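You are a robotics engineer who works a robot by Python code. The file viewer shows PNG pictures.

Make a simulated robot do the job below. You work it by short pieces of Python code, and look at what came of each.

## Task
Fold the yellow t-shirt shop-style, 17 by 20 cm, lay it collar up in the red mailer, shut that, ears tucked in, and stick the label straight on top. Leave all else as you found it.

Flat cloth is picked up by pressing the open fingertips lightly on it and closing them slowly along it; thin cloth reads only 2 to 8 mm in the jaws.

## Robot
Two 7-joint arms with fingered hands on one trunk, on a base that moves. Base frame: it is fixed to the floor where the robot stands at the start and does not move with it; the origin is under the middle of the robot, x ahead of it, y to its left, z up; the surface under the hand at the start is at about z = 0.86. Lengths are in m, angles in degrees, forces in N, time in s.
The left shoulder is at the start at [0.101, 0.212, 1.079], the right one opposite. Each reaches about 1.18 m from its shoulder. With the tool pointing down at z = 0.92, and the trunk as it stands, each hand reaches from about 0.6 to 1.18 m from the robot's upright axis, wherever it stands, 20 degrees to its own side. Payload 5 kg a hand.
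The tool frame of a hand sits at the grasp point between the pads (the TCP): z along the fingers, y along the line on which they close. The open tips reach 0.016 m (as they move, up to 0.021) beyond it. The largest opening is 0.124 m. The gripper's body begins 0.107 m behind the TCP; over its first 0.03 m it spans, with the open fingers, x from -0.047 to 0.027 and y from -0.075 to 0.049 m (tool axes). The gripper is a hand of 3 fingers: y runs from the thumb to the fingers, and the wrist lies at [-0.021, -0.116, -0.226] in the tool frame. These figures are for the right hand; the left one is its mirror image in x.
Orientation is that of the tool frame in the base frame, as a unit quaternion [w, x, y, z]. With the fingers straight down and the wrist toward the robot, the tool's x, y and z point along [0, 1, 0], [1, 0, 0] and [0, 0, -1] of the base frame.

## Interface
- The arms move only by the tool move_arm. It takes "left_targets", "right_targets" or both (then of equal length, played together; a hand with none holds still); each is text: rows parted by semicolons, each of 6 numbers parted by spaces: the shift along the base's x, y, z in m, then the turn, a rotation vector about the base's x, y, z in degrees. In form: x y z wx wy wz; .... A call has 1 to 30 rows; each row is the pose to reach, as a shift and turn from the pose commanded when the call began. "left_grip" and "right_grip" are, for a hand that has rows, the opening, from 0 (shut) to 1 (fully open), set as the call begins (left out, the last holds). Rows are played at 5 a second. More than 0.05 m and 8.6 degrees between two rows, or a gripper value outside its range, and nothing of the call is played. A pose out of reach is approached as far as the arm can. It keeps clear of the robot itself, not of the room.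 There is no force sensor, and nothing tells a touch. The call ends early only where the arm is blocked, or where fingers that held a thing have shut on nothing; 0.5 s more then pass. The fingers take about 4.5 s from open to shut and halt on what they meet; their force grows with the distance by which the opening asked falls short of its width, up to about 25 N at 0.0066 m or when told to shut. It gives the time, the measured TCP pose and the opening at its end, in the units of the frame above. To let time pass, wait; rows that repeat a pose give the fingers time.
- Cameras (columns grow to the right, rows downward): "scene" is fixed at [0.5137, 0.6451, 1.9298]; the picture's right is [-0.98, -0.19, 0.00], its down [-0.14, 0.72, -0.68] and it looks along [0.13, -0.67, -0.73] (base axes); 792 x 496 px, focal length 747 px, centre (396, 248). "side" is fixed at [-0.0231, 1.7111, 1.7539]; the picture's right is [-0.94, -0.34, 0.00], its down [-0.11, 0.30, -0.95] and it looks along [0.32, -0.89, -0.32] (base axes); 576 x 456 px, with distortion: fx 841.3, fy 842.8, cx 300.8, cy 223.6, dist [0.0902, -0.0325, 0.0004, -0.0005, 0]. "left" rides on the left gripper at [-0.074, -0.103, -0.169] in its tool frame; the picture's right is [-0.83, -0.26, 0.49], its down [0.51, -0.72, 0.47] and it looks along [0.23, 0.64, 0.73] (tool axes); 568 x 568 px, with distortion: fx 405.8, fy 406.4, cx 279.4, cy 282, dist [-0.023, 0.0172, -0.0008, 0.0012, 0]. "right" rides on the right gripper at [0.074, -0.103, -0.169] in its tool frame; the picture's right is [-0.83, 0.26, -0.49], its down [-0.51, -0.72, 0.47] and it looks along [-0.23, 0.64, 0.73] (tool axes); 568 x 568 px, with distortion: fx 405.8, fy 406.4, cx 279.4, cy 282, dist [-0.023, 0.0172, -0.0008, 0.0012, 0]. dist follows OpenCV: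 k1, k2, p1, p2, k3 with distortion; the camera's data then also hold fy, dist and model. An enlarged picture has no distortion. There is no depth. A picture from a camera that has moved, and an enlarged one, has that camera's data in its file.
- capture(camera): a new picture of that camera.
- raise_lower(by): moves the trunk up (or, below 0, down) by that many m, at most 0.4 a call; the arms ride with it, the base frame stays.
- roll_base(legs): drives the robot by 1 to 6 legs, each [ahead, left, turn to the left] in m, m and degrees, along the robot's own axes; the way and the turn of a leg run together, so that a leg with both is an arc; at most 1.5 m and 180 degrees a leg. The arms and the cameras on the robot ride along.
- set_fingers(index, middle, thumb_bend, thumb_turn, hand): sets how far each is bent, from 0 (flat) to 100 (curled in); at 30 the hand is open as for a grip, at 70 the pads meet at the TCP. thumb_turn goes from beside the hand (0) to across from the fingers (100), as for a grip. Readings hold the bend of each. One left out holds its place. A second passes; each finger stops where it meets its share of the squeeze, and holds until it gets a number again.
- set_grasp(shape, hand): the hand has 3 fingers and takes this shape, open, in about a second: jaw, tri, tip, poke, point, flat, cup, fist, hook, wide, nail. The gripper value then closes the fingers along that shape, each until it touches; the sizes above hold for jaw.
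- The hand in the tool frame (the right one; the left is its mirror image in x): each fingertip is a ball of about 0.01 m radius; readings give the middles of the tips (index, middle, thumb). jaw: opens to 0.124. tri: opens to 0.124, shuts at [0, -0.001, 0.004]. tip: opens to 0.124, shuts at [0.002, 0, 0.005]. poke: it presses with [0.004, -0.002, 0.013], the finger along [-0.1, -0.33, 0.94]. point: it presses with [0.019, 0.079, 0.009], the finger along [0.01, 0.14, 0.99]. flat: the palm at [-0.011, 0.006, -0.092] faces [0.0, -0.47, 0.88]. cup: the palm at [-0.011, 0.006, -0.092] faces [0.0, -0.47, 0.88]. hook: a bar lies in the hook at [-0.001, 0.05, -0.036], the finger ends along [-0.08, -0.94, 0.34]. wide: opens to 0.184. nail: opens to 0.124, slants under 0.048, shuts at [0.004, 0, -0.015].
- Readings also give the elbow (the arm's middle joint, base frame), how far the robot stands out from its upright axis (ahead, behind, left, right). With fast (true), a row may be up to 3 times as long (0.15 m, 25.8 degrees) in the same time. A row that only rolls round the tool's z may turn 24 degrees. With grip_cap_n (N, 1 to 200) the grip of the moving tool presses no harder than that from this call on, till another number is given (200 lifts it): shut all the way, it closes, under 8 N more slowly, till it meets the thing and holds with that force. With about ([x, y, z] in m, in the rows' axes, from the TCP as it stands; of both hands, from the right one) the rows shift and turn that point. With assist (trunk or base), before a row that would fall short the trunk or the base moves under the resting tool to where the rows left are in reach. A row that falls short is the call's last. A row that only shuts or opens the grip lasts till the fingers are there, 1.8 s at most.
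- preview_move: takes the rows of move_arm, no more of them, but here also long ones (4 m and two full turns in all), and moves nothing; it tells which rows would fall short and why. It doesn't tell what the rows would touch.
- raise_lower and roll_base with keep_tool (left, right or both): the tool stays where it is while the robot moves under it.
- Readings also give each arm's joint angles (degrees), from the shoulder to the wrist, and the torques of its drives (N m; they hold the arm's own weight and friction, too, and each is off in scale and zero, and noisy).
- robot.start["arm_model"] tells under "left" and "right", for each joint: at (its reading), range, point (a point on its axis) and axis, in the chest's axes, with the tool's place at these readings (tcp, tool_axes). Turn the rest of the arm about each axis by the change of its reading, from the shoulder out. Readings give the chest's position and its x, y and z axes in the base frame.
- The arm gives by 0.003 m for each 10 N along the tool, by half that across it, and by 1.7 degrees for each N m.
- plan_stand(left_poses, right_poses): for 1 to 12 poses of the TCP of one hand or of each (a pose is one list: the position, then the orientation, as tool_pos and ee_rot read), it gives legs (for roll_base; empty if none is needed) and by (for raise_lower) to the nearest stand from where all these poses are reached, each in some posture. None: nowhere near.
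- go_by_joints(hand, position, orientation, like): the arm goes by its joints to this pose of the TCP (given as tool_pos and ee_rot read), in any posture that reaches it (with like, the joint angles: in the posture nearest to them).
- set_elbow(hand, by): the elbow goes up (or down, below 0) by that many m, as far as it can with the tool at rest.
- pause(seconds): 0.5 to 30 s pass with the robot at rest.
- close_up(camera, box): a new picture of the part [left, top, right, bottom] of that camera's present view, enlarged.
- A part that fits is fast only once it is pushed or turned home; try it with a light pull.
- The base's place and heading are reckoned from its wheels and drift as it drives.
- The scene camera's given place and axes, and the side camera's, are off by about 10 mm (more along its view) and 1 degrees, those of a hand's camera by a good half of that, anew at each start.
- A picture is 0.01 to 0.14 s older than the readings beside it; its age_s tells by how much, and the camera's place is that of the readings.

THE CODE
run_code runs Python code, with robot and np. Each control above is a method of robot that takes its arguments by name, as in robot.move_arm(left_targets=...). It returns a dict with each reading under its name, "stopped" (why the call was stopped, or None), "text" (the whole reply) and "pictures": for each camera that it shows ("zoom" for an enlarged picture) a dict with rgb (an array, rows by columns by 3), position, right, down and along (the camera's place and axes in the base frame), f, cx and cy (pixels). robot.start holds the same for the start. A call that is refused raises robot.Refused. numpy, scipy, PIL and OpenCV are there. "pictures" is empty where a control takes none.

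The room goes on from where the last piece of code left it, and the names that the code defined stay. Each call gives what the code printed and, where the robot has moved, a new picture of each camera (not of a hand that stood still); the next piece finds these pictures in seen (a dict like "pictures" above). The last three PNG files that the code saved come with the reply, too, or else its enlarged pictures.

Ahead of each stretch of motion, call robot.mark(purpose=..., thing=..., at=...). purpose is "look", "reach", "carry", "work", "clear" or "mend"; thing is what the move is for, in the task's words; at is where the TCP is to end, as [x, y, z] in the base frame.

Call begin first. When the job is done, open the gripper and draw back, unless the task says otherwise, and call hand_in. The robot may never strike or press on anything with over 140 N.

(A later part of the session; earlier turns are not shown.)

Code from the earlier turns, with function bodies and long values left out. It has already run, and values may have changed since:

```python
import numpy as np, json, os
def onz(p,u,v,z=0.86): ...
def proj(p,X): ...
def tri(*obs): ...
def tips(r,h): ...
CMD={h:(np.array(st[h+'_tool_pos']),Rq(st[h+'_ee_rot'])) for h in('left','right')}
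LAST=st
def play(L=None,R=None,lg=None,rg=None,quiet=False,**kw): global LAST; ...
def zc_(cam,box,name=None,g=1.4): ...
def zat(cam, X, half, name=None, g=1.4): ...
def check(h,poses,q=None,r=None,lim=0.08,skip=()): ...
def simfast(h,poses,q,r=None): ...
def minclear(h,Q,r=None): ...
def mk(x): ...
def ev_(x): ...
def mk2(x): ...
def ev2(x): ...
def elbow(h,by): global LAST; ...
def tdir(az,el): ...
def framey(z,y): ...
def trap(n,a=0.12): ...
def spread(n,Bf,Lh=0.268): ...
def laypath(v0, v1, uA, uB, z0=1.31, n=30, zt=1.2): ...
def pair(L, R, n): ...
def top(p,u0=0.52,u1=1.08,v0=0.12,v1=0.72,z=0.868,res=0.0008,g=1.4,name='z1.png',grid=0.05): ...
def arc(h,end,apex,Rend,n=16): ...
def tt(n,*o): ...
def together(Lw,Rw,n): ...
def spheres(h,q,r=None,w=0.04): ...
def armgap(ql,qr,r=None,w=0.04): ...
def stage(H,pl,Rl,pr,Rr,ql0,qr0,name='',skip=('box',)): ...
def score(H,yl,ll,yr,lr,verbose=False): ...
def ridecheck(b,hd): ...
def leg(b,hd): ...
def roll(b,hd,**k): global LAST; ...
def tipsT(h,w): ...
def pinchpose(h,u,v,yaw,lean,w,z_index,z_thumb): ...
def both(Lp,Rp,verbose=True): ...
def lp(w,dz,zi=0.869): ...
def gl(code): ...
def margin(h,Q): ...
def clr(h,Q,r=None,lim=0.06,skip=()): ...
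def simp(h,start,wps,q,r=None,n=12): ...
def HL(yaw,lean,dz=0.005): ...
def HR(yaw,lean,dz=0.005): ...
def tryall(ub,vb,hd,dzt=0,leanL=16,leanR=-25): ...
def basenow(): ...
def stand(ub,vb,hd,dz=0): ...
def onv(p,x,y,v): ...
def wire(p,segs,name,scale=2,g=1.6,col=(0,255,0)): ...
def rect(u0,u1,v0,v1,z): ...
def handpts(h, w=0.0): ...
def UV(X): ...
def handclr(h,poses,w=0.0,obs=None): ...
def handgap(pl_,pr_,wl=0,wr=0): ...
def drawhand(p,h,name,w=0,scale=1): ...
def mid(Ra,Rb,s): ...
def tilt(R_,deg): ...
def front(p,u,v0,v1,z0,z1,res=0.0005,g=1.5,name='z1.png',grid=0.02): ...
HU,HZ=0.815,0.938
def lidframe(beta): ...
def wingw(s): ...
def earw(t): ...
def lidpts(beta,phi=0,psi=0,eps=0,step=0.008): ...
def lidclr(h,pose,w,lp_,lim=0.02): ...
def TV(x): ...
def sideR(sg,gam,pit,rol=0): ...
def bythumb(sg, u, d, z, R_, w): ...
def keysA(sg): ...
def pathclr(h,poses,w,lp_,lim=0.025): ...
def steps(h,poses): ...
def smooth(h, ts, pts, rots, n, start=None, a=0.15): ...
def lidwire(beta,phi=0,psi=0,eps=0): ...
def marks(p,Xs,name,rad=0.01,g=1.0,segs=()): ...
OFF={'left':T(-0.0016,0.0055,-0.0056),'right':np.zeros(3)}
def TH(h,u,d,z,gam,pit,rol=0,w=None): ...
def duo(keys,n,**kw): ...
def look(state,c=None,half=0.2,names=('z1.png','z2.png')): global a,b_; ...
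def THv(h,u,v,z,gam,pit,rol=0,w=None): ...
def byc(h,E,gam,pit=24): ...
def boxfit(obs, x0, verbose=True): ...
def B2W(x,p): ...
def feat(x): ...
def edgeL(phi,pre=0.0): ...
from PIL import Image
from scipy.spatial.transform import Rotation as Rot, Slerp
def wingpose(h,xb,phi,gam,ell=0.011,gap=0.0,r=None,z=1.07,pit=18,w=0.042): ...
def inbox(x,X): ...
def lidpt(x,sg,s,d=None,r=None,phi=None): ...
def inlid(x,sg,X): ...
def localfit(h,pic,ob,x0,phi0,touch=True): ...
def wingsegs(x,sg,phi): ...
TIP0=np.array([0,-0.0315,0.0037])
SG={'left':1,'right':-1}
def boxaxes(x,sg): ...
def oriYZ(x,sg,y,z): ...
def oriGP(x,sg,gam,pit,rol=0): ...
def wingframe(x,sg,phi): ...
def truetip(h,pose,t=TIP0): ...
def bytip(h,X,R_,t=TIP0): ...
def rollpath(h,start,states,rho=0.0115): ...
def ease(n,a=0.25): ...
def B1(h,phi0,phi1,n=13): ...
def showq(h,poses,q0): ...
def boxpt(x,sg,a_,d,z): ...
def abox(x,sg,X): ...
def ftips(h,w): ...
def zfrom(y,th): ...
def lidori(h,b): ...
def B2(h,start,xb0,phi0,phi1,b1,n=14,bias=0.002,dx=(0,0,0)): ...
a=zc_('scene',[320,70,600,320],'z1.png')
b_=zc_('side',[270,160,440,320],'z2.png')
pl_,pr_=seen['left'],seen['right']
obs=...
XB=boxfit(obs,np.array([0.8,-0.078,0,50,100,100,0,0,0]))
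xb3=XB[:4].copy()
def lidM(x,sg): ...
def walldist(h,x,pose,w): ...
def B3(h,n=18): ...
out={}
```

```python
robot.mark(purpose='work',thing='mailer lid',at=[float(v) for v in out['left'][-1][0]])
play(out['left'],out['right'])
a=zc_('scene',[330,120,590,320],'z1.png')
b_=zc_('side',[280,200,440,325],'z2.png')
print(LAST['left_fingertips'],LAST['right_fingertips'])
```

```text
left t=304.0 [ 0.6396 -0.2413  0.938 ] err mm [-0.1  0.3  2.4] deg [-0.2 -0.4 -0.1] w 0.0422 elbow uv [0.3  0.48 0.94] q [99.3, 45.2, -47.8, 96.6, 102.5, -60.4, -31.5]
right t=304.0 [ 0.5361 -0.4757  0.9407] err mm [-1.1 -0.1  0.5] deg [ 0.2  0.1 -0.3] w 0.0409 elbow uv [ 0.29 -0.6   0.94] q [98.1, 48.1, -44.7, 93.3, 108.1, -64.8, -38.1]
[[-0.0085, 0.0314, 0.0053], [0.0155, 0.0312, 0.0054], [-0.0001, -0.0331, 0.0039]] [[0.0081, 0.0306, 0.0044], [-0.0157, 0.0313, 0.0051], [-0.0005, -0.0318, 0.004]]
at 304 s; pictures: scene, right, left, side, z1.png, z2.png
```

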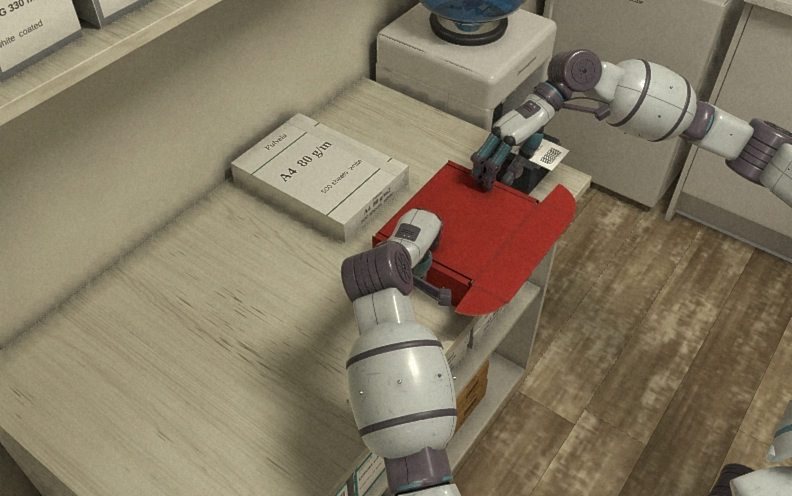

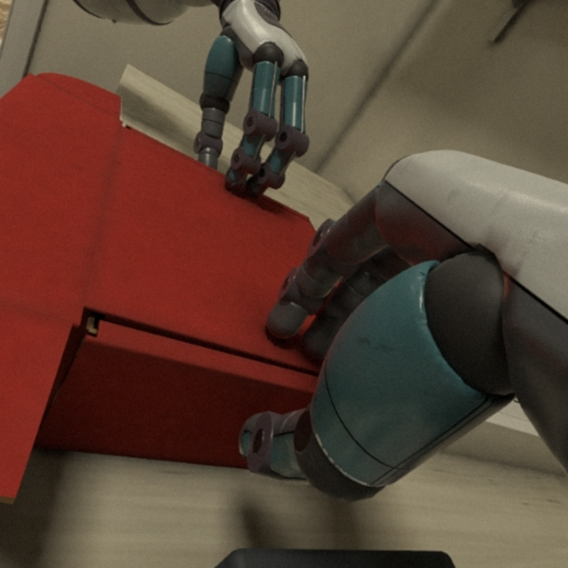

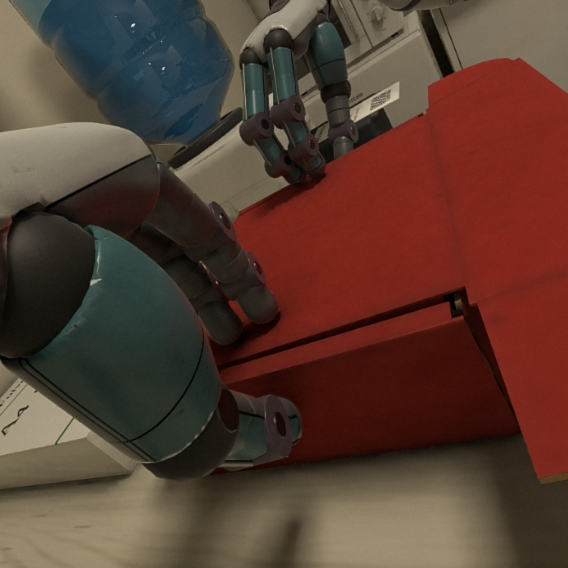

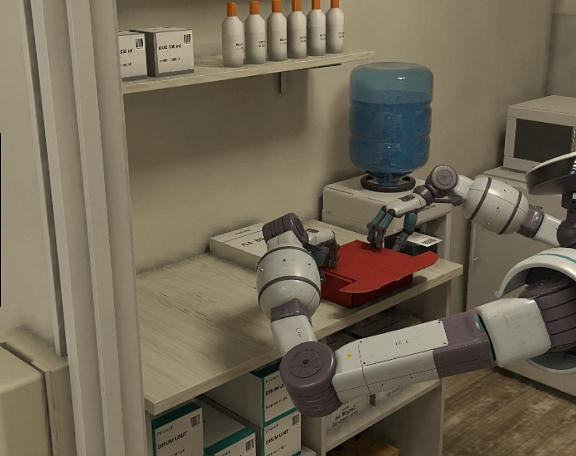

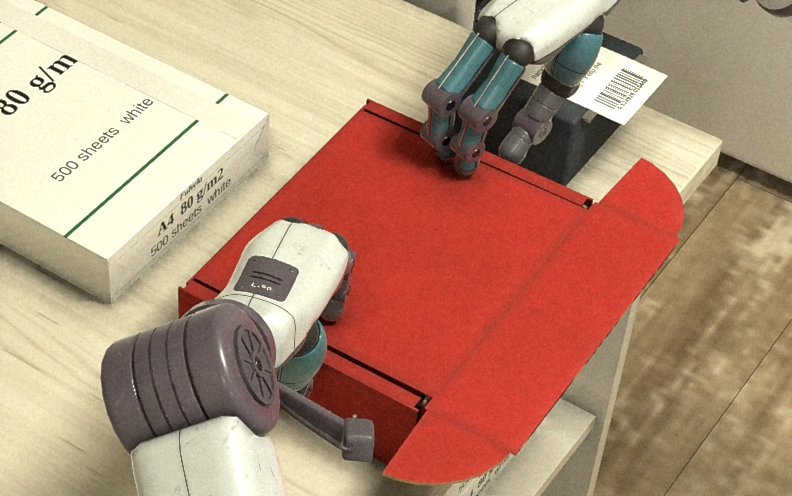

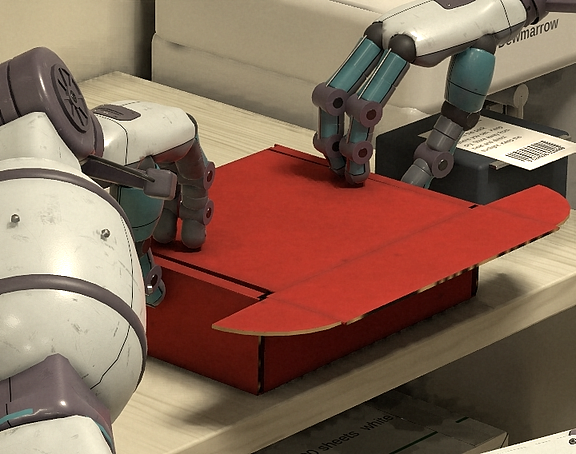

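```python
pl_,pr_=seen['left'],seen['right']
obs=[('FR bottom',b_,476,294),('FL bottom',b_,260,395),('BL top',a,179,289),('BR top',a,368,100),('BR top',b_,275,145),
('ear tip L',a,384,476),('ear tip L',b_,212,326),('flap top L',a,516,455),('flap top L',b_,345,322),('ear tip R',a,641,158),('ear tip R',b_,538,184),
('ear tip L',pl_,540,481),('ear tip R',pr_,13,500),('ear tip L',pr_,119,95),('ear tip R',pl_,429,85),('flap top R',pl_,520,59)]
XB=boxfit(obs,np.array([0.796,-0.08,1,90,90,90,0,0,0]))
for h in SG: print(h,[np.round(abox(XB,SG[h],X),4) for X in tips(LAST,h)-OFF[h]])
z1=zc_('left',[400,250,568,418],'z1.png',g=1.9); z2=zc_('right',[0,270,168,438],'z2.png',g=1.9)
```

```text
hinge u,v 0.7914 -0.0760 yaw 1.5 | beta 89.5 wings L 90 R 90 | flap -0.8 ears L 2 R -0 res [2.  1.8 3.5 3.1 1.3 0.6 1.6 0.3 0.8 0.5 0.5 2.6 9.2 2.7 4.3 3.6]
left [array([0.1032, 0.0892, 0.9511]), array([0.0804, 0.0968, 0.9507]), array([0.1141, 0.1486, 0.927 ])]
right [array([0.1065, 0.0986, 0.9488]), array([0.0838, 0.1057, 0.9479]), array([0.118 , 0.1556, 0.9246])]
at 304 s; pictures: z1.png, z2.png
```

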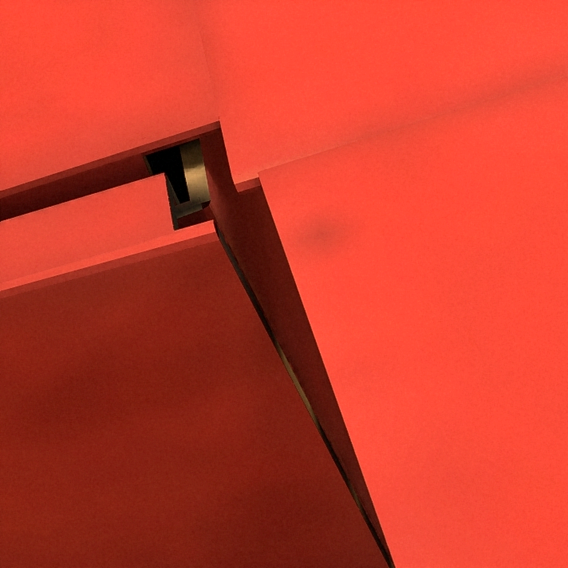

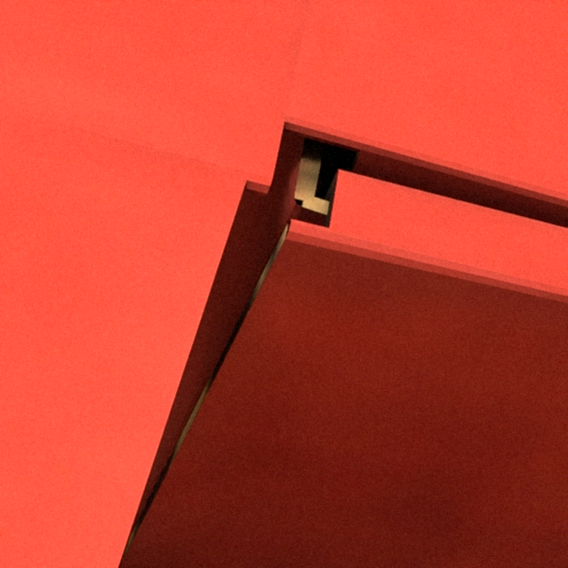

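```python
def ab(p,x,y,z,sg): return np.round(abox(XB,sg,np.array(onz(p,x,y,z)).ravel()[:3] if len(np.ravel(onz(p,x,y,z)))>2 else None),4)
print(onz(z1,220,122,0.94))
for n,p,x,y,z,sg in [('L lid corner',z1,220,122,.9395,1),('L flap corner',z1,236,184,.9395,1),('L ear root',z1,259,178,.9395,1),('L wall corner',z1,215,222,.938,1),('L ear tip',pl_,540,479,.9395,1),('L ear edge',z1,394,567,.9395,1),
 ('R lid corner',z2,285,122,.9395,-1),('R flap corner',z2,270,186,.9395,-1),('R ear root',z2,247,181,.9395,-1),('R wall corner',z2,290,222,.938,-1),('R ear tip',pr_,14,497,.9395,-1),
 ('sc L tip',a,384,476,.9395,1),('sc L e1',a,420,483,.9395,1),('sc L e2',a,460,480,.9395,1),('sc L e3',a,495,466,.9395,1),('sc L e4',a,511,453,.9395,1),('sc L flap',a,517,455,.9395,1),('sc L root',a,428,411,.9395,1),
 ('sc R tip',a,641,158,.9395,-1),('sc R e1',a,662,171,.9395,-1),('sc R e2',a,678,192,.9395,-1),('sc R e3',a,683,218,.9395,-1),('sc R e4',a,677,238,.9395,-1),('sc R root',a,597,204,.9395,-1)]:
    print(n,ab(p,x,y,z,sg))
```

```text
[ 0.5422 -0.2131  0.94  ]
L lid corner [0.2068 0.1136 0.9395]
L flap corner [0.207  0.1246 0.9395]
L ear root [0.2094 0.1248 0.9395]
L wall corner [0.2038 0.1279 0.938 ]
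L ear tip [0.2139 0.1963 0.9395]
L ear edge [0.2118 0.1738 0.9395]
R lid corner [0.2049 0.1189 0.9395]
R flap corner [0.205  0.13   0.9395]
R ear root [0.2074 0.1301 0.9395]
R wall corner [0.2019 0.1332 0.938 ]
R ear tip [0.2169 0.1992 0.9395]
sc L tip [0.2132 0.1942 0.9395]
sc L e1 [0.2363 0.1854 0.9395]
sc L e2 [0.2571 0.1678 0.9395]
sc L e3 [0.2705 0.1439 0.9395]
sc L e4 [0.2739 0.1277 0.9395]
sc L flap [0.2781 0.1269 0.9395]
sc L root [0.2082 0.1279 0.9395]
sc R tip [0.2122 0.1942 0.9395]
sc R e1 [0.2326 0.1898 0.9395]
sc R e2 [0.2535 0.175  0.9395]
sc R e3 [0.2695 0.1505 0.9395]
sc R e4 [0.2753 0.1279 0.9395]
sc R root [0.2081 0.1268 0.9395]
at 304 s; pictures: none, as the robot has not moved
```

```python
xb4=np.array([0.7914,-0.0772,1.5,90])
ft={h:ftips(h,0.042) for h in SG}
RA={h:oriYZ(xb4,SG[h],(0.05,0.83,0.55),zfrom((0.05,0.83,0.55),22)) for h in SG}
W_={}
for h in SG:
    sg=SG[h]; X0=abox(xb4,sg,truetip(h,CMD[h])); sl=Slerp([0,1],Rot.concatenate([CMD[h][1],RA[h]]))
    W_[h]=[bytip(h,boxpt(xb4,sg,X0[0]+0.003,X0[1]+0.001,X0[2]+0.014),sl(0.1)),bytip(h,boxpt(xb4,sg,0.145,0.158,0.962),sl(0.4))]
Lp,Rp=together(W_['left'],W_['right'],5)
print(steps('left',Lp),steps('right',Rp))
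for h,P in [('left',Lp),('right',Rp)]: check(h,P,skip=('lid','lid2','box'))
robot.mark(purpose='reach',thing='mailer ears',at=[float(v) for v in Lp[-1][0]])
play(Lp,Rp)
a=zc_('scene',[330,120,590,320],'z1.png')
b_=zc_('side',[280,200,440,325],'z2.png')
```

```text
(np.float64(0.018), np.float64(3.0)) (np.float64(0.017), np.float64(3.0))
left q [ 97.  50. -44. 104. 104. -56. -35.] err 0.000 margin 39 (J4) {}
right q [ 96.  52. -40. 100. 111. -61. -43.] err 0.000 margin 43 (J4) {'disp': (0.024, 'thumb'), 'label': (0.041, 'thumb')}
left t=305.9 [ 0.6114 -0.2185  0.9754] err mm [-0.2  0.   1.1] deg [-0.   0.1 -0.1] w 0.0416 elbow uv [0.27 0.51 0.94] q [96.5, 49.4, -43.1, 104.5, 103.8, -56.9, -34.4]
right t=305.9 [ 0.5055 -0.4676  0.9807] err mm [-1.1  0.2  0.8] deg [-0.1 -0.  -0.2] w 0.0409 elbow uv [ 0.26 -0.63  0.94] q [95.7, 52.2, -40.6, 100.4, 110.8, -61.1, -42.5]
at 306 s; pictures: scene, right, left, side, z1.png, z2.png
```

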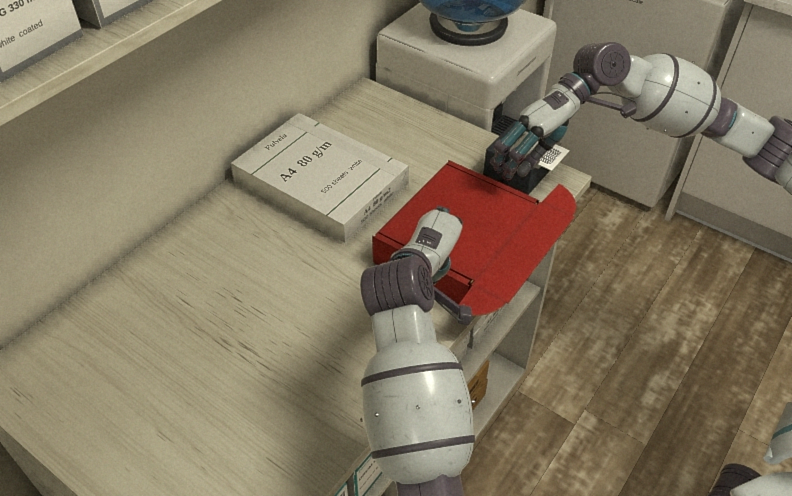

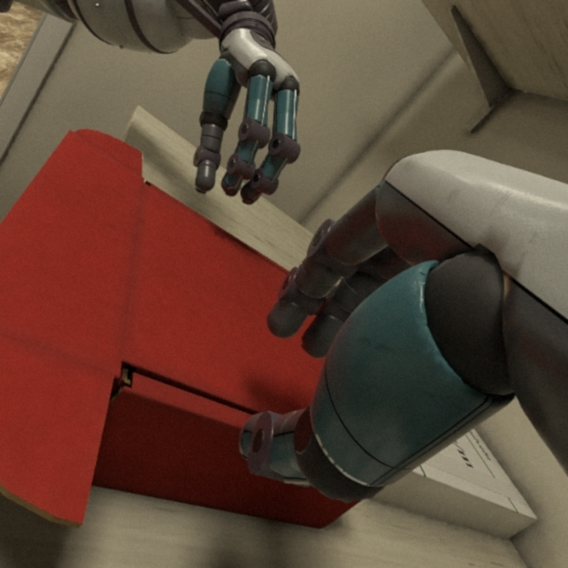

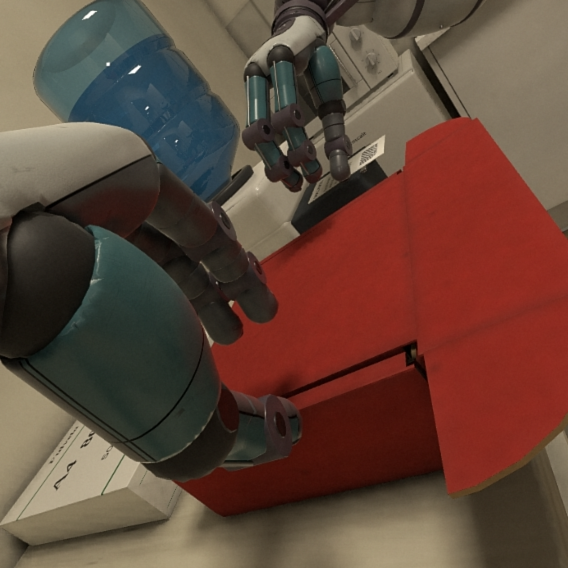

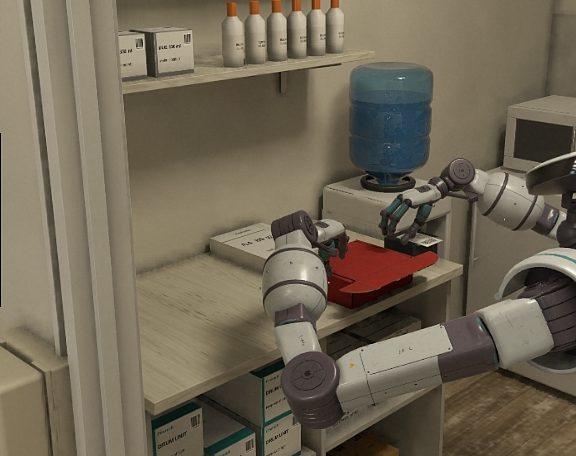

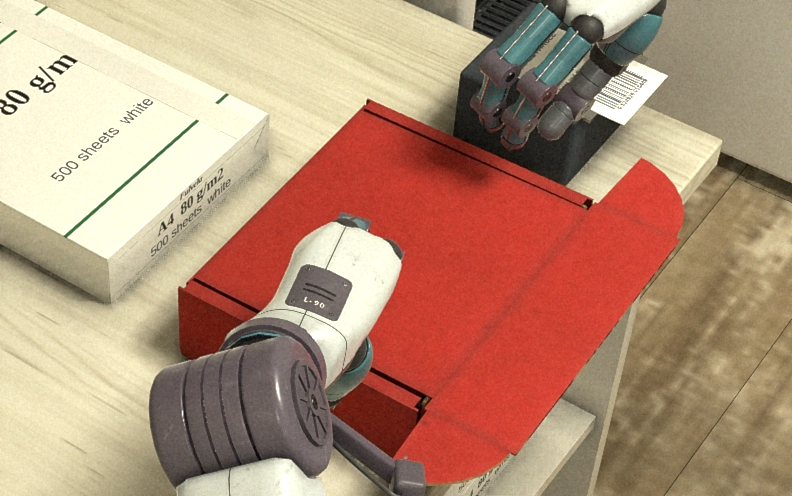

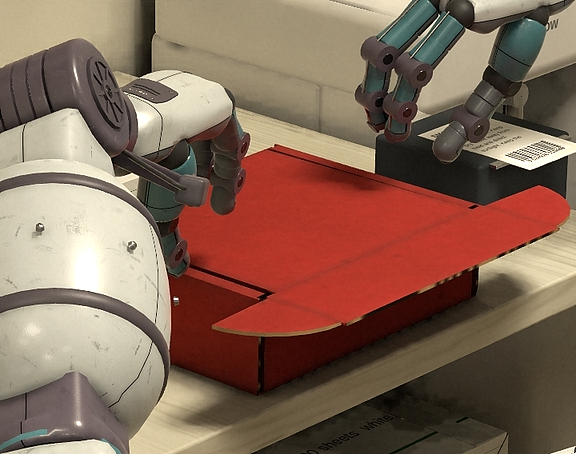

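```python
pl_,pr_=seen['left'],seen['right']
for h in SG: print(h,np.round(abox(xb4,SG[h],tips(LAST,h)[2]-OFF[h]),4))
X=tri((a,551,128),(b_,449,147)); print(X)
X=np.ravel(X[0]) if isinstance(X,tuple) else X; print('R thumb seen',np.round(abox(xb4,-1,X),4))
for nm,p,h,px in [('L thumb in right cam',pr_,'left',(204,182)),('R thumb in left cam',pl_,'right',(338,168))]:
    print(nm,np.round(proj(p,tips(LAST,h)[2]-OFF[h]),1),px)
for nm,p,X,px in [('L lid corner in right cam',pr_,boxpt(xb4,1,0.207,0.116,0.9395),(146,181)),('R lid corner in left cam',pl_,boxpt(xb4,-1,0.207,0.116,0.9395),(403,171)),
   ('R lid corner in right cam',pr_,boxpt(xb4,-1,0.207,0.116,0.9395),(122,361)),('L lid corner in left cam',pl_,boxpt(xb4,1,0.207,0.116,0.9395),(416,341)),
   ('R ear tip in right cam',pr_,boxpt(xb4,-1,0.214,0.195,0.9395),(82,522)),('L ear tip in left cam',pl_,boxpt(xb4,1,0.214,0.195,0.9395),(448,494))]:
    print(nm,np.round(proj(p,X),1),px)
```

```text
left [0.1456 0.1592 0.9621]
right [0.1457 0.1586 0.9625]
(array([ 0.4879, -0.4904,  0.9625]), [0.0015, 0.0015])
R thumb seen [0.1474 0.1606 0.9625]
L thumb in right cam [[209.5 178.1]] (204, 182)
R thumb in left cam [[342.8 174.6]] (338, 168)
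L lid corner in right cam [[146.1 176.7]] (146, 181)
R lid corner in left cam [[405.3 172.3]] (403, 171)
R lid corner in right cam [[128.7 349.2]] (122, 361)
L lid corner in left cam [[420. 335.]] (416, 341)
R ear tip in right cam [[ 92.8 510.3]] (82, 522)
L ear tip in left cam [[452.7 484.1]] (448, 494)
at 306 s; pictures: none, as the robot has not moved
```

```python
ECc=0.1273; ZF=0.9385; AF=0.207
yE=(-0.2,0.53,0.825)
RB={h:oriYZ(xb4,SG[h],yE,zfrom(yE,22)) for h in SG}
DD={'left':0.0,'right':-0.0005}
def earpose(h,phi,r,R_,t=0.028,gap=0.0,x=None):
    x=xb4 if x is None else x
    f=np.radians(phi); g=0.0115+gap
    return bytip(h,boxpt(x,SG[h],AF+t,ECc+r*np.cos(f)+g*np.sin(f)+DD[h],ZF-r*np.sin(f)+g*np.cos(f)),R_)
def flaprot(h,pose,psi,x=None,frac=1.0,anchor=None):
    x=xb4 if x is None else x
    U,O,Z=boxaxes(x,1); Rr=Rot.from_rotvec(-O*np.radians(psi)); C=boxpt(x,1,AF,0,ZF)
    t=TIP0 if anchor is None else anchor
    X=C+Rr.apply(truetip(h,pose,t)-C)
    return bytip(h,X,Rot.from_rotvec(-O*np.radians(psi*frac))*pose[1],t)
W_={}
for h in SG:
    sl=Slerp([0,1],Rot.concatenate([RA[h],RB[h]])); s0=Slerp([0,1],Rot.concatenate([CMD[h][1],RA[h]]))
    W_[h]=[bytip(h,boxpt(xb4,SG[h],0.19,0.167,0.968),s0(0.5)),earpose(h,0,0.047,s0(0.9),t=0.026,gap=0.013),earpose(h,0,0.048,RA[h]),earpose(h,23,0.045,sl(0.27)),earpose(h,46,0.042,sl(0.55)),earpose(h,69,0.0395,sl(0.82)),earpose(h,91,0.037,RB[h])]
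Lp,Rp=together(W_['left'],W_['right'],22)
print(steps('left',Lp),steps('right',Rp))
for h,P in [('left',Lp),('right',Rp)]:
    print(h,[np.round(abox(xb4,SG[h],truetip(h,P[-1],t)),4) for t in ft[h]])
    check(h,P,skip=('lid','lid2','box'))
    P2=[flaprot(h,P[-1],s) for s in np.linspace(3,27,9)]
    print('  after flap',[np.round(abox(xb4,SG[h],truetip(h,P2[-1],t)),4) for t in ft[h]],walldist(h,xb4,P2[-1],0.042))
    check(h,P+P2,skip=('lid','lid2','box'))
```

```text
(np.float64(0.02), np.float64(2.8)) (np.float64(0.02), np.float64(2.8))
left [array([0.2544, 0.102 , 0.9498]), array([0.233 , 0.1071, 0.9582]), array([0.235 , 0.1382, 0.9013])]
left q [ 58.  46. -18. 115. 133. -46. -86.] err 0.000 margin 22 (J4) {'table': (0.047, 'thumb')}
  after flap [array([0.2543, 0.102 , 0.9271]), array([0.2391, 0.1071, 0.9443]), array([0.2151, 0.1382, 0.8926])] (0.0017, 24)
left q [  54.   37.  -12.  112.  131.  -57. -114.] err 0.000 margin 22 (J4) {'table': (0.019, 'fore')}
right [array([0.2544, 0.1015, 0.9498]), array([0.233 , 0.1066, 0.9582]), array([0.235 , 0.1377, 0.9013])]
right q [ 58.  49. -15. 110. 141. -54. -90.] err 0.000 margin 22 (J5) {'table': (0.049, 'fore'), 'disp': (0.04, 'thumb'), 'label': (0.05, 'thumb')}
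  after flap [array([0.2543, 0.1015, 0.9271]), array([0.2391, 0.1066, 0.9443]), array([0.2151, 0.1377, 0.8926])] (0.0014, 24)
right q [  55.   41.   -9.  107.  138.  -64. -117.] err 0.000 margin 22 (J5) {'table': (0.018, 'fore'), 'disp': (0.04, 'thumb'), 'label': (0.049, 'fore')}
at 306 s; pictures: none, as the robot has not moved
```

```python
robot.mark(purpose='work',thing='mailer ears',at=[float(v) for v in Lp[-1][0]])
play(Lp,Rp)
a=zc_('scene',[360,140,600,330],'z1.png')
b_=zc_('side',[290,210,450,335],'z2.png')
```

```text
left t=310.8 [ 0.5131 -0.1843  0.9236] err mm [-0.5  0.8  0.3] deg [ 0.2 -0.1  0.1] w 0.0416 elbow uv [0.13 0.5  0.78] q [58.7, 46.5, -18.6, 115.0, 133.7, -45.8, -86.3]
right t=310.8 [ 0.4133 -0.4191  0.9302] err mm [-1.6  0.1  1.3] deg [-0.1  0.1 -0.1] w 0.0439 elbow uv [ 0.13 -0.62  0.8 ] q [58.3, 49.5, -14.9, 110.0, 141.2, -53.9, -90.2]
at 311 s; pictures: scene, right, left, side, z1.png, z2.png
```

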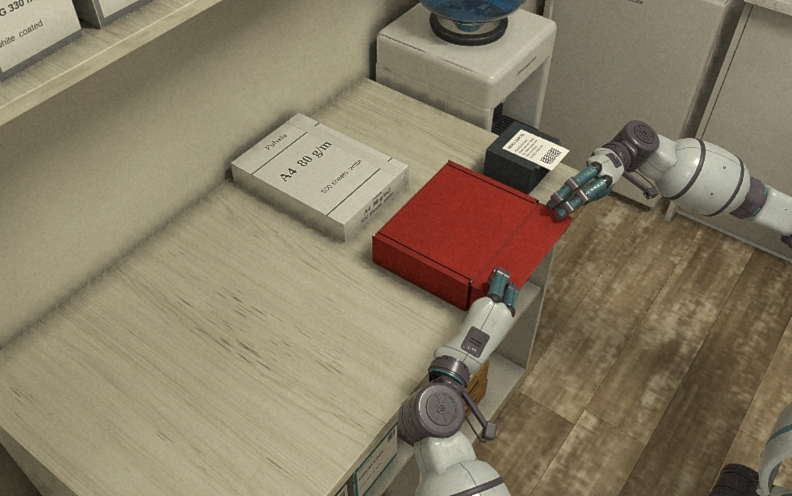

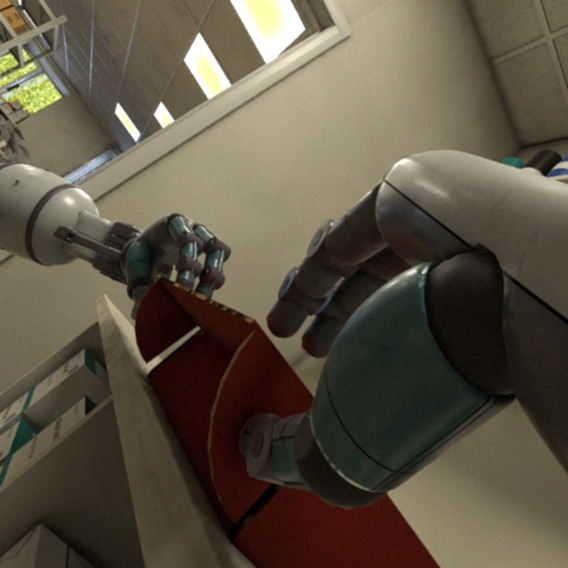

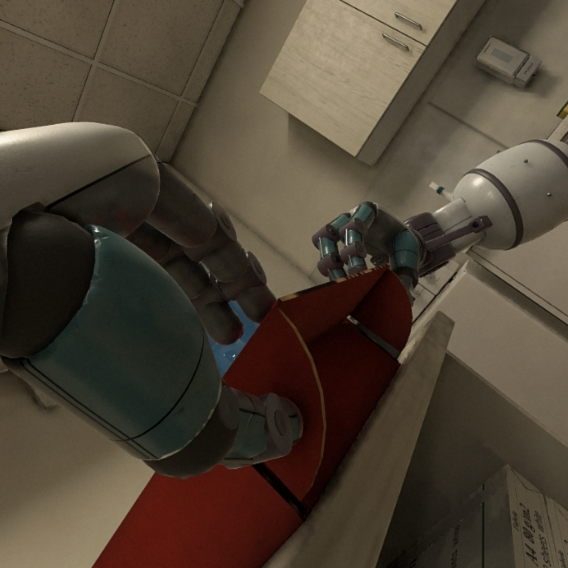

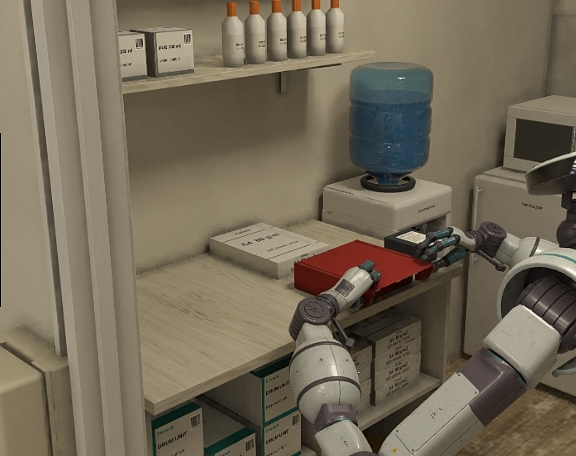

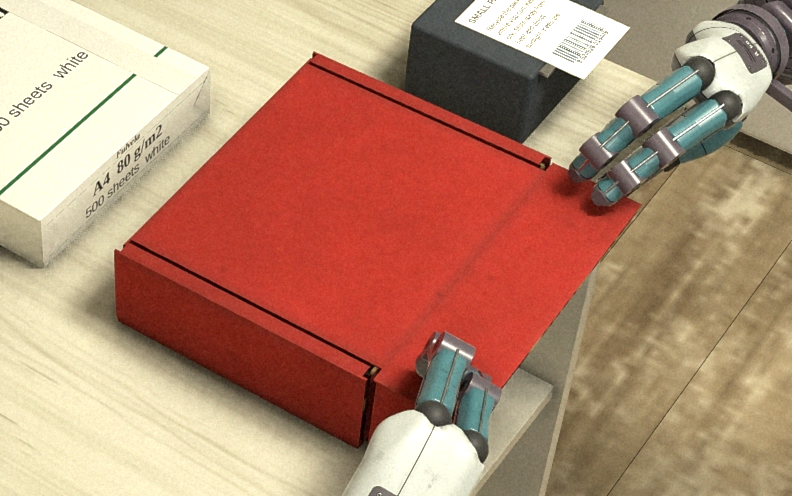

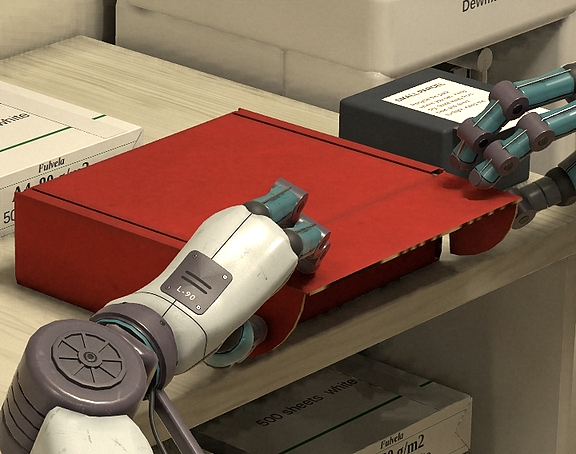

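```python
pl_,pr_=seen['left'],seen['right']
z1=zc_('left',[230,420,350,540],'z1.png',g=2.4); z2=zc_('right',[185,440,305,560],'z2.png',g=2.4)
z3=zat('side',boxpt(xb4,-1,0.225,0.127,0.90),0.055,'z3.png',g=1.9)
```

```text
at 311 s; pictures: z1.png, z2.png, z3.png
```

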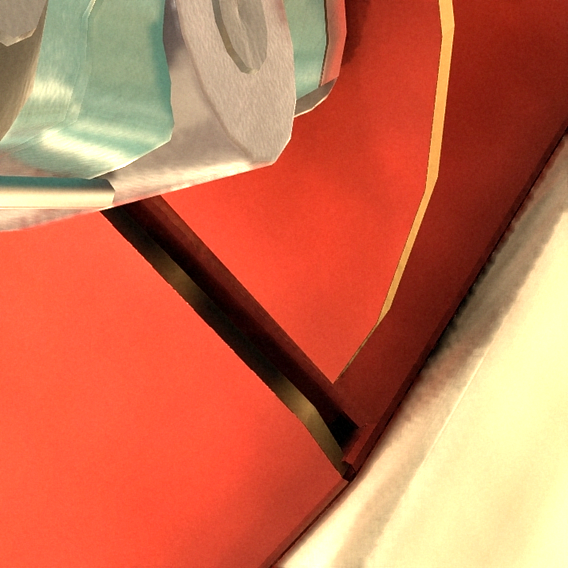

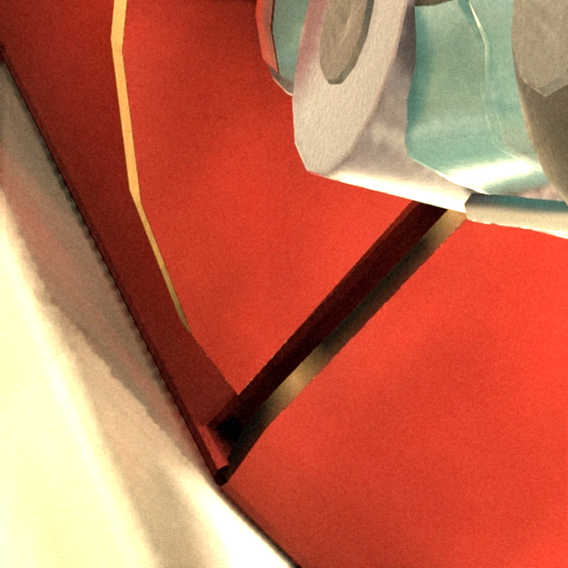

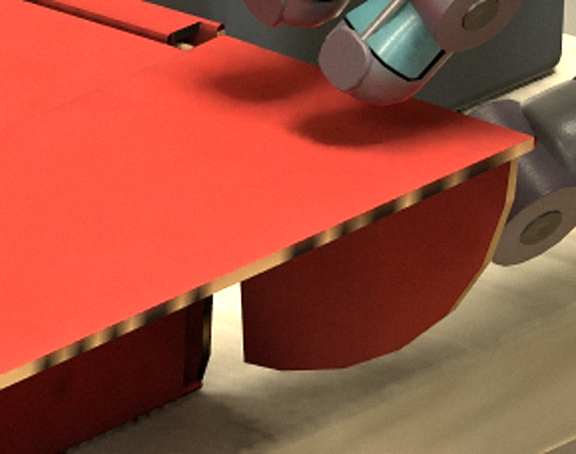

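```python
z4=zc_('left',[335,290,425,380],'z1.png',g=2.6); z5=zc_('right',[125,300,215,390],'z2.png',g=2.6)
z6=zat('scene',boxpt(xb4,1,0.21,0.127,0.895),0.05,'z3.png',g=2.0)
for n,p in [('left',pl_),('right',pr_)]: print(n,np.round(abox(xb4,1,np.array(p['position'])),3))
```

```text
left [0.354 0.308 0.887]
right [ 0.353 -0.301  0.893]
at 311 s; pictures: z1.png, z2.png, z3.png
```

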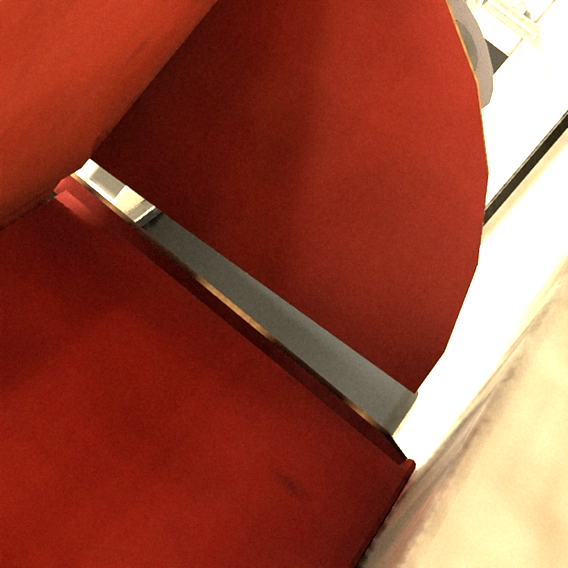

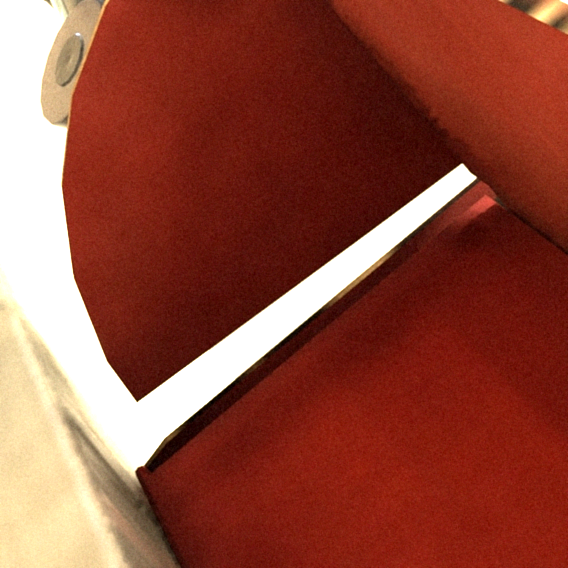

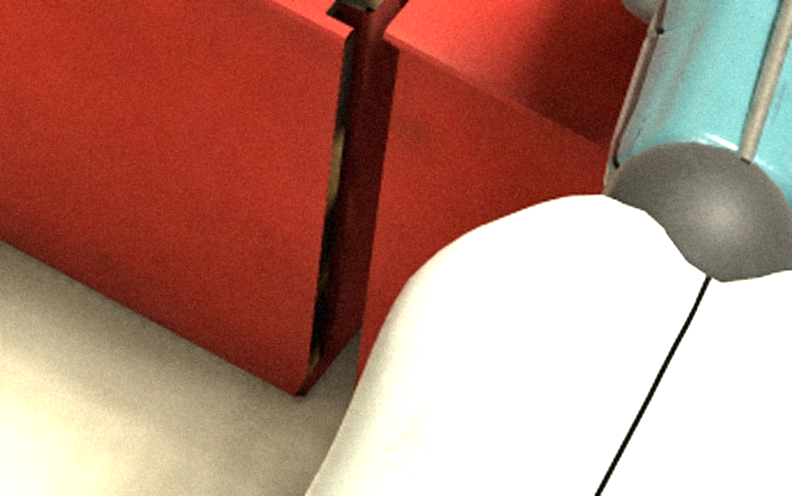

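```python
def hray(p,x,y,sg,x_=None):
    x_=xb4 if x_ is None else x_
    X=np.ravel(onz(p,x,y,np.array(p['position'])[2]-0.01)); X2=np.ravel(onz(p,x,y,np.array(p['position'])[2]-0.02))
    A,B=abox(x_,sg,X),abox(x_,sg,X2); d=(B-A); o=A-d
    if (np.array([0.205,0.128])-o[:2])@d[:2]<0: d=-d
    d=d/np.linalg.norm(d[:2]); return o,d
def poff(p,pts,sg):
    out=[]
    for x,y in pts:
        o,d=hray(p,x,y,sg); L=np.linalg.norm(np.array([0.207,0.128])-o[:2]); P=o+d*L; n=np.array([-d[1],d[0]]); n*=np.sign(n[0])
        out.append((n,(P[:2]-[0.204,0.1306])@n,P[2]))
    return out
def rep(name,p,sg,**k):
    print(name)
    for kk,pts in k.items(): print('   ',kk,[(np.round(n,2).tolist(),round(v*1000,1),round(z,3)) for n,v,z in poff(p,pts,sg)])
rep('L near',z1,1,wout=[(103,210),(300,420)],win=[(128,205),(315,408)],ear=[(163,197),(332,383)],front=[(358,428)])
rep('L far',z5,1,wout=[(477,180),(165,438)],ear=[(463,163),(137,402)],front=[(495,205),(152,470)])
rep('R near',z2,-1,wout=[(466,222),(265,425)],win=[(447,208),(250,418)],ear=[(415,201),(238,393)],front=[(205,428)])
rep('R far',z4,-1,wout=[(77,175),(392,434)],ear=[(91,158),(415,392)],front=[(55,197),(402,464)])
rep('R side',z3,-1,wout=[(213,295),(210,360)],ear=[(241,283),(245,362)],front=[(187,310),(184,385)])
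rep('L scene',z6,1,wout=[(346,42),(310,340)],ear=[(398,50),(362,330)])
```

```text
L near
    wout [([0.74, -0.67], np.float64(-0.5), np.float64(0.899)), ([0.74, -0.67], np.float64(-0.9), np.float64(0.87))]
    win [([0.75, -0.66], np.float64(1.7), np.float64(0.897)), ([0.75, -0.67], np.float64(0.9), np.float64(0.87))]
    ear [([0.76, -0.65], np.float64(4.8), np.float64(0.895)), ([0.76, -0.66], np.float64(3.8), np.float64(0.87))]
    front [([0.75, -0.66], np.float64(2.6), np.float64(0.865))]
L far
    wout [([0.94, 0.33], np.float64(-2.6), np.float64(0.932)), ([0.94, 0.33], np.float64(-3.2), np.float64(0.866))]
    ear [([0.95, 0.32], np.float64(1.2), np.float64(0.932)), ([0.95, 0.31], np.float64(4.4), np.float64(0.866))]
    front [([0.94, 0.34], np.float64(-8.0), np.float64(0.931)), ([0.94, 0.34], np.float64(-5.9), np.float64(0.861))]
R near
    wout [([0.74, -0.67], np.float64(-2.6), np.float64(0.895)), ([0.74, -0.67], np.float64(-2.3), np.float64(0.868))]
    win [([0.75, -0.66], np.float64(-0.3), np.float64(0.895)), ([0.75, -0.66], np.float64(-0.8), np.float64(0.867))]
    ear [([0.76, -0.65], np.float64(2.4), np.float64(0.893)), ([0.76, -0.65], np.float64(1.7), np.float64(0.868))]
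    front [([0.76, -0.65], np.float64(1.6), np.float64(0.864))]
R far
    wout [([0.95, 0.32], np.float64(2.2), np.float64(0.934)), ([0.95, 0.33], np.float64(1.8), np.float64(0.867))]
    ear [([0.95, 0.32], np.float64(6.0), np.float64(0.934)), ([0.95, 0.31], np.float64(9.7), np.float64(0.868))]
    front [([0.94, 0.34], np.float64(-3.3), np.float64(0.935)), ([0.94, 0.33], np.float64(-1.0), np.float64(0.863))]
R side
    wout [([0.81, 0.58], np.float64(-0.8), np.float64(0.882)), ([0.81, 0.58], np.float64(-0.9), np.float64(0.869))]
    ear [([0.82, 0.58], np.float64(4.5), np.float64(0.885)), ([0.82, 0.58], np.float64(5.8), np.float64(0.869))]
    front [([0.81, 0.58], np.float64(-5.7), np.float64(0.879)), ([0.81, 0.58], np.float64(-5.7), np.float64(0.863))]
L scene
    wout [([0.9, -0.44], np.float64(-3.4), np.float64(0.935)), ([0.9, -0.44], np.float64(-3.8), np.float64(0.875))]
    ear [([0.9, -0.44], np.float64(3.2), np.float64(0.935)), ([0.9, -0.44], np.float64(2.7), np.float64(0.879))]
at 311 s; pictures: none, as the robot has not moved
```

```python
def shift(h,pose,din=0,da=0,dz=0):
    U,O,Z=boxaxes(xb4,SG[h]); return (pose[0]-O*din-U*da+Z*dz,pose[1])
din={'left':0.0050,'right':0.0056}
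P_={h:[flaprot(h,shift(h,CMD[h],din[h]*f),ps) for f,ps in [(0.35,0.3),(0.8,1.5),(1,3.5),(1,5.0),(1,5.5)]] for h in SG}
robot.mark(purpose='work',thing='mailer ears',at=[float(v) for v in P_['left'][-1][0]])
play(P_['left'],P_['right'])
def earzooms(g=2.4):
    o={}
    for h,oh in [('left','right'),('right','left')]:
        sg=SG[h]
        o[h+'near']=zat(h,boxpt(xb4,sg,0.207,0.128,0.876),0.024,None,g=g)
        o[h+'far']=zat(oh,boxpt(xb4,sg,0.207,0.128,0.895),0.045,None,g=g+0.2)
    return o
def tile(o,keys,name,g=2.3):
    W=Image.new('RGB',(568*len(keys),568))
    for i,k in enumerate(keys): W.paste(Image.fromarray(np.clip(o[k]['rgb'].astype(float)*g,0,255).astype(np.uint8)),(568*i,0))
    W.save(name)
EZ=earzooms(); tile(EZ,['leftnear','leftfar'],'z1.png'); tile(EZ,['rightnear','rightfar'],'z2.png')
z3=zat('side',boxpt(xb4,-1,0.225,0.127,0.90),0.055,'z3.png',g=1.9)
```

```text
left t=312.7 [ 0.5121 -0.1902  0.9203] err mm [-0.5 -0.   0.4] deg [0.1 0.2 0.2] w 0.0406 elbow uv [0.13 0.48 0.76] q [57.7, 44.2, -17.3, 114.9, 132.6, -47.3, -91.4]
right t=312.7 [ 0.4168 -0.4145  0.9263] err mm [-1.3  0.   0.8] deg [ 0.1 -0.1 -0.2] w 0.0436 elbow uv [ 0.13 -0.61  0.78] q [57.2, 47.1, -13.5, 110.0, 140.1, -55.2, -95.4]
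at 313 s; pictures: scene, right, left, side, z1.png, z2.png, z3.png
```

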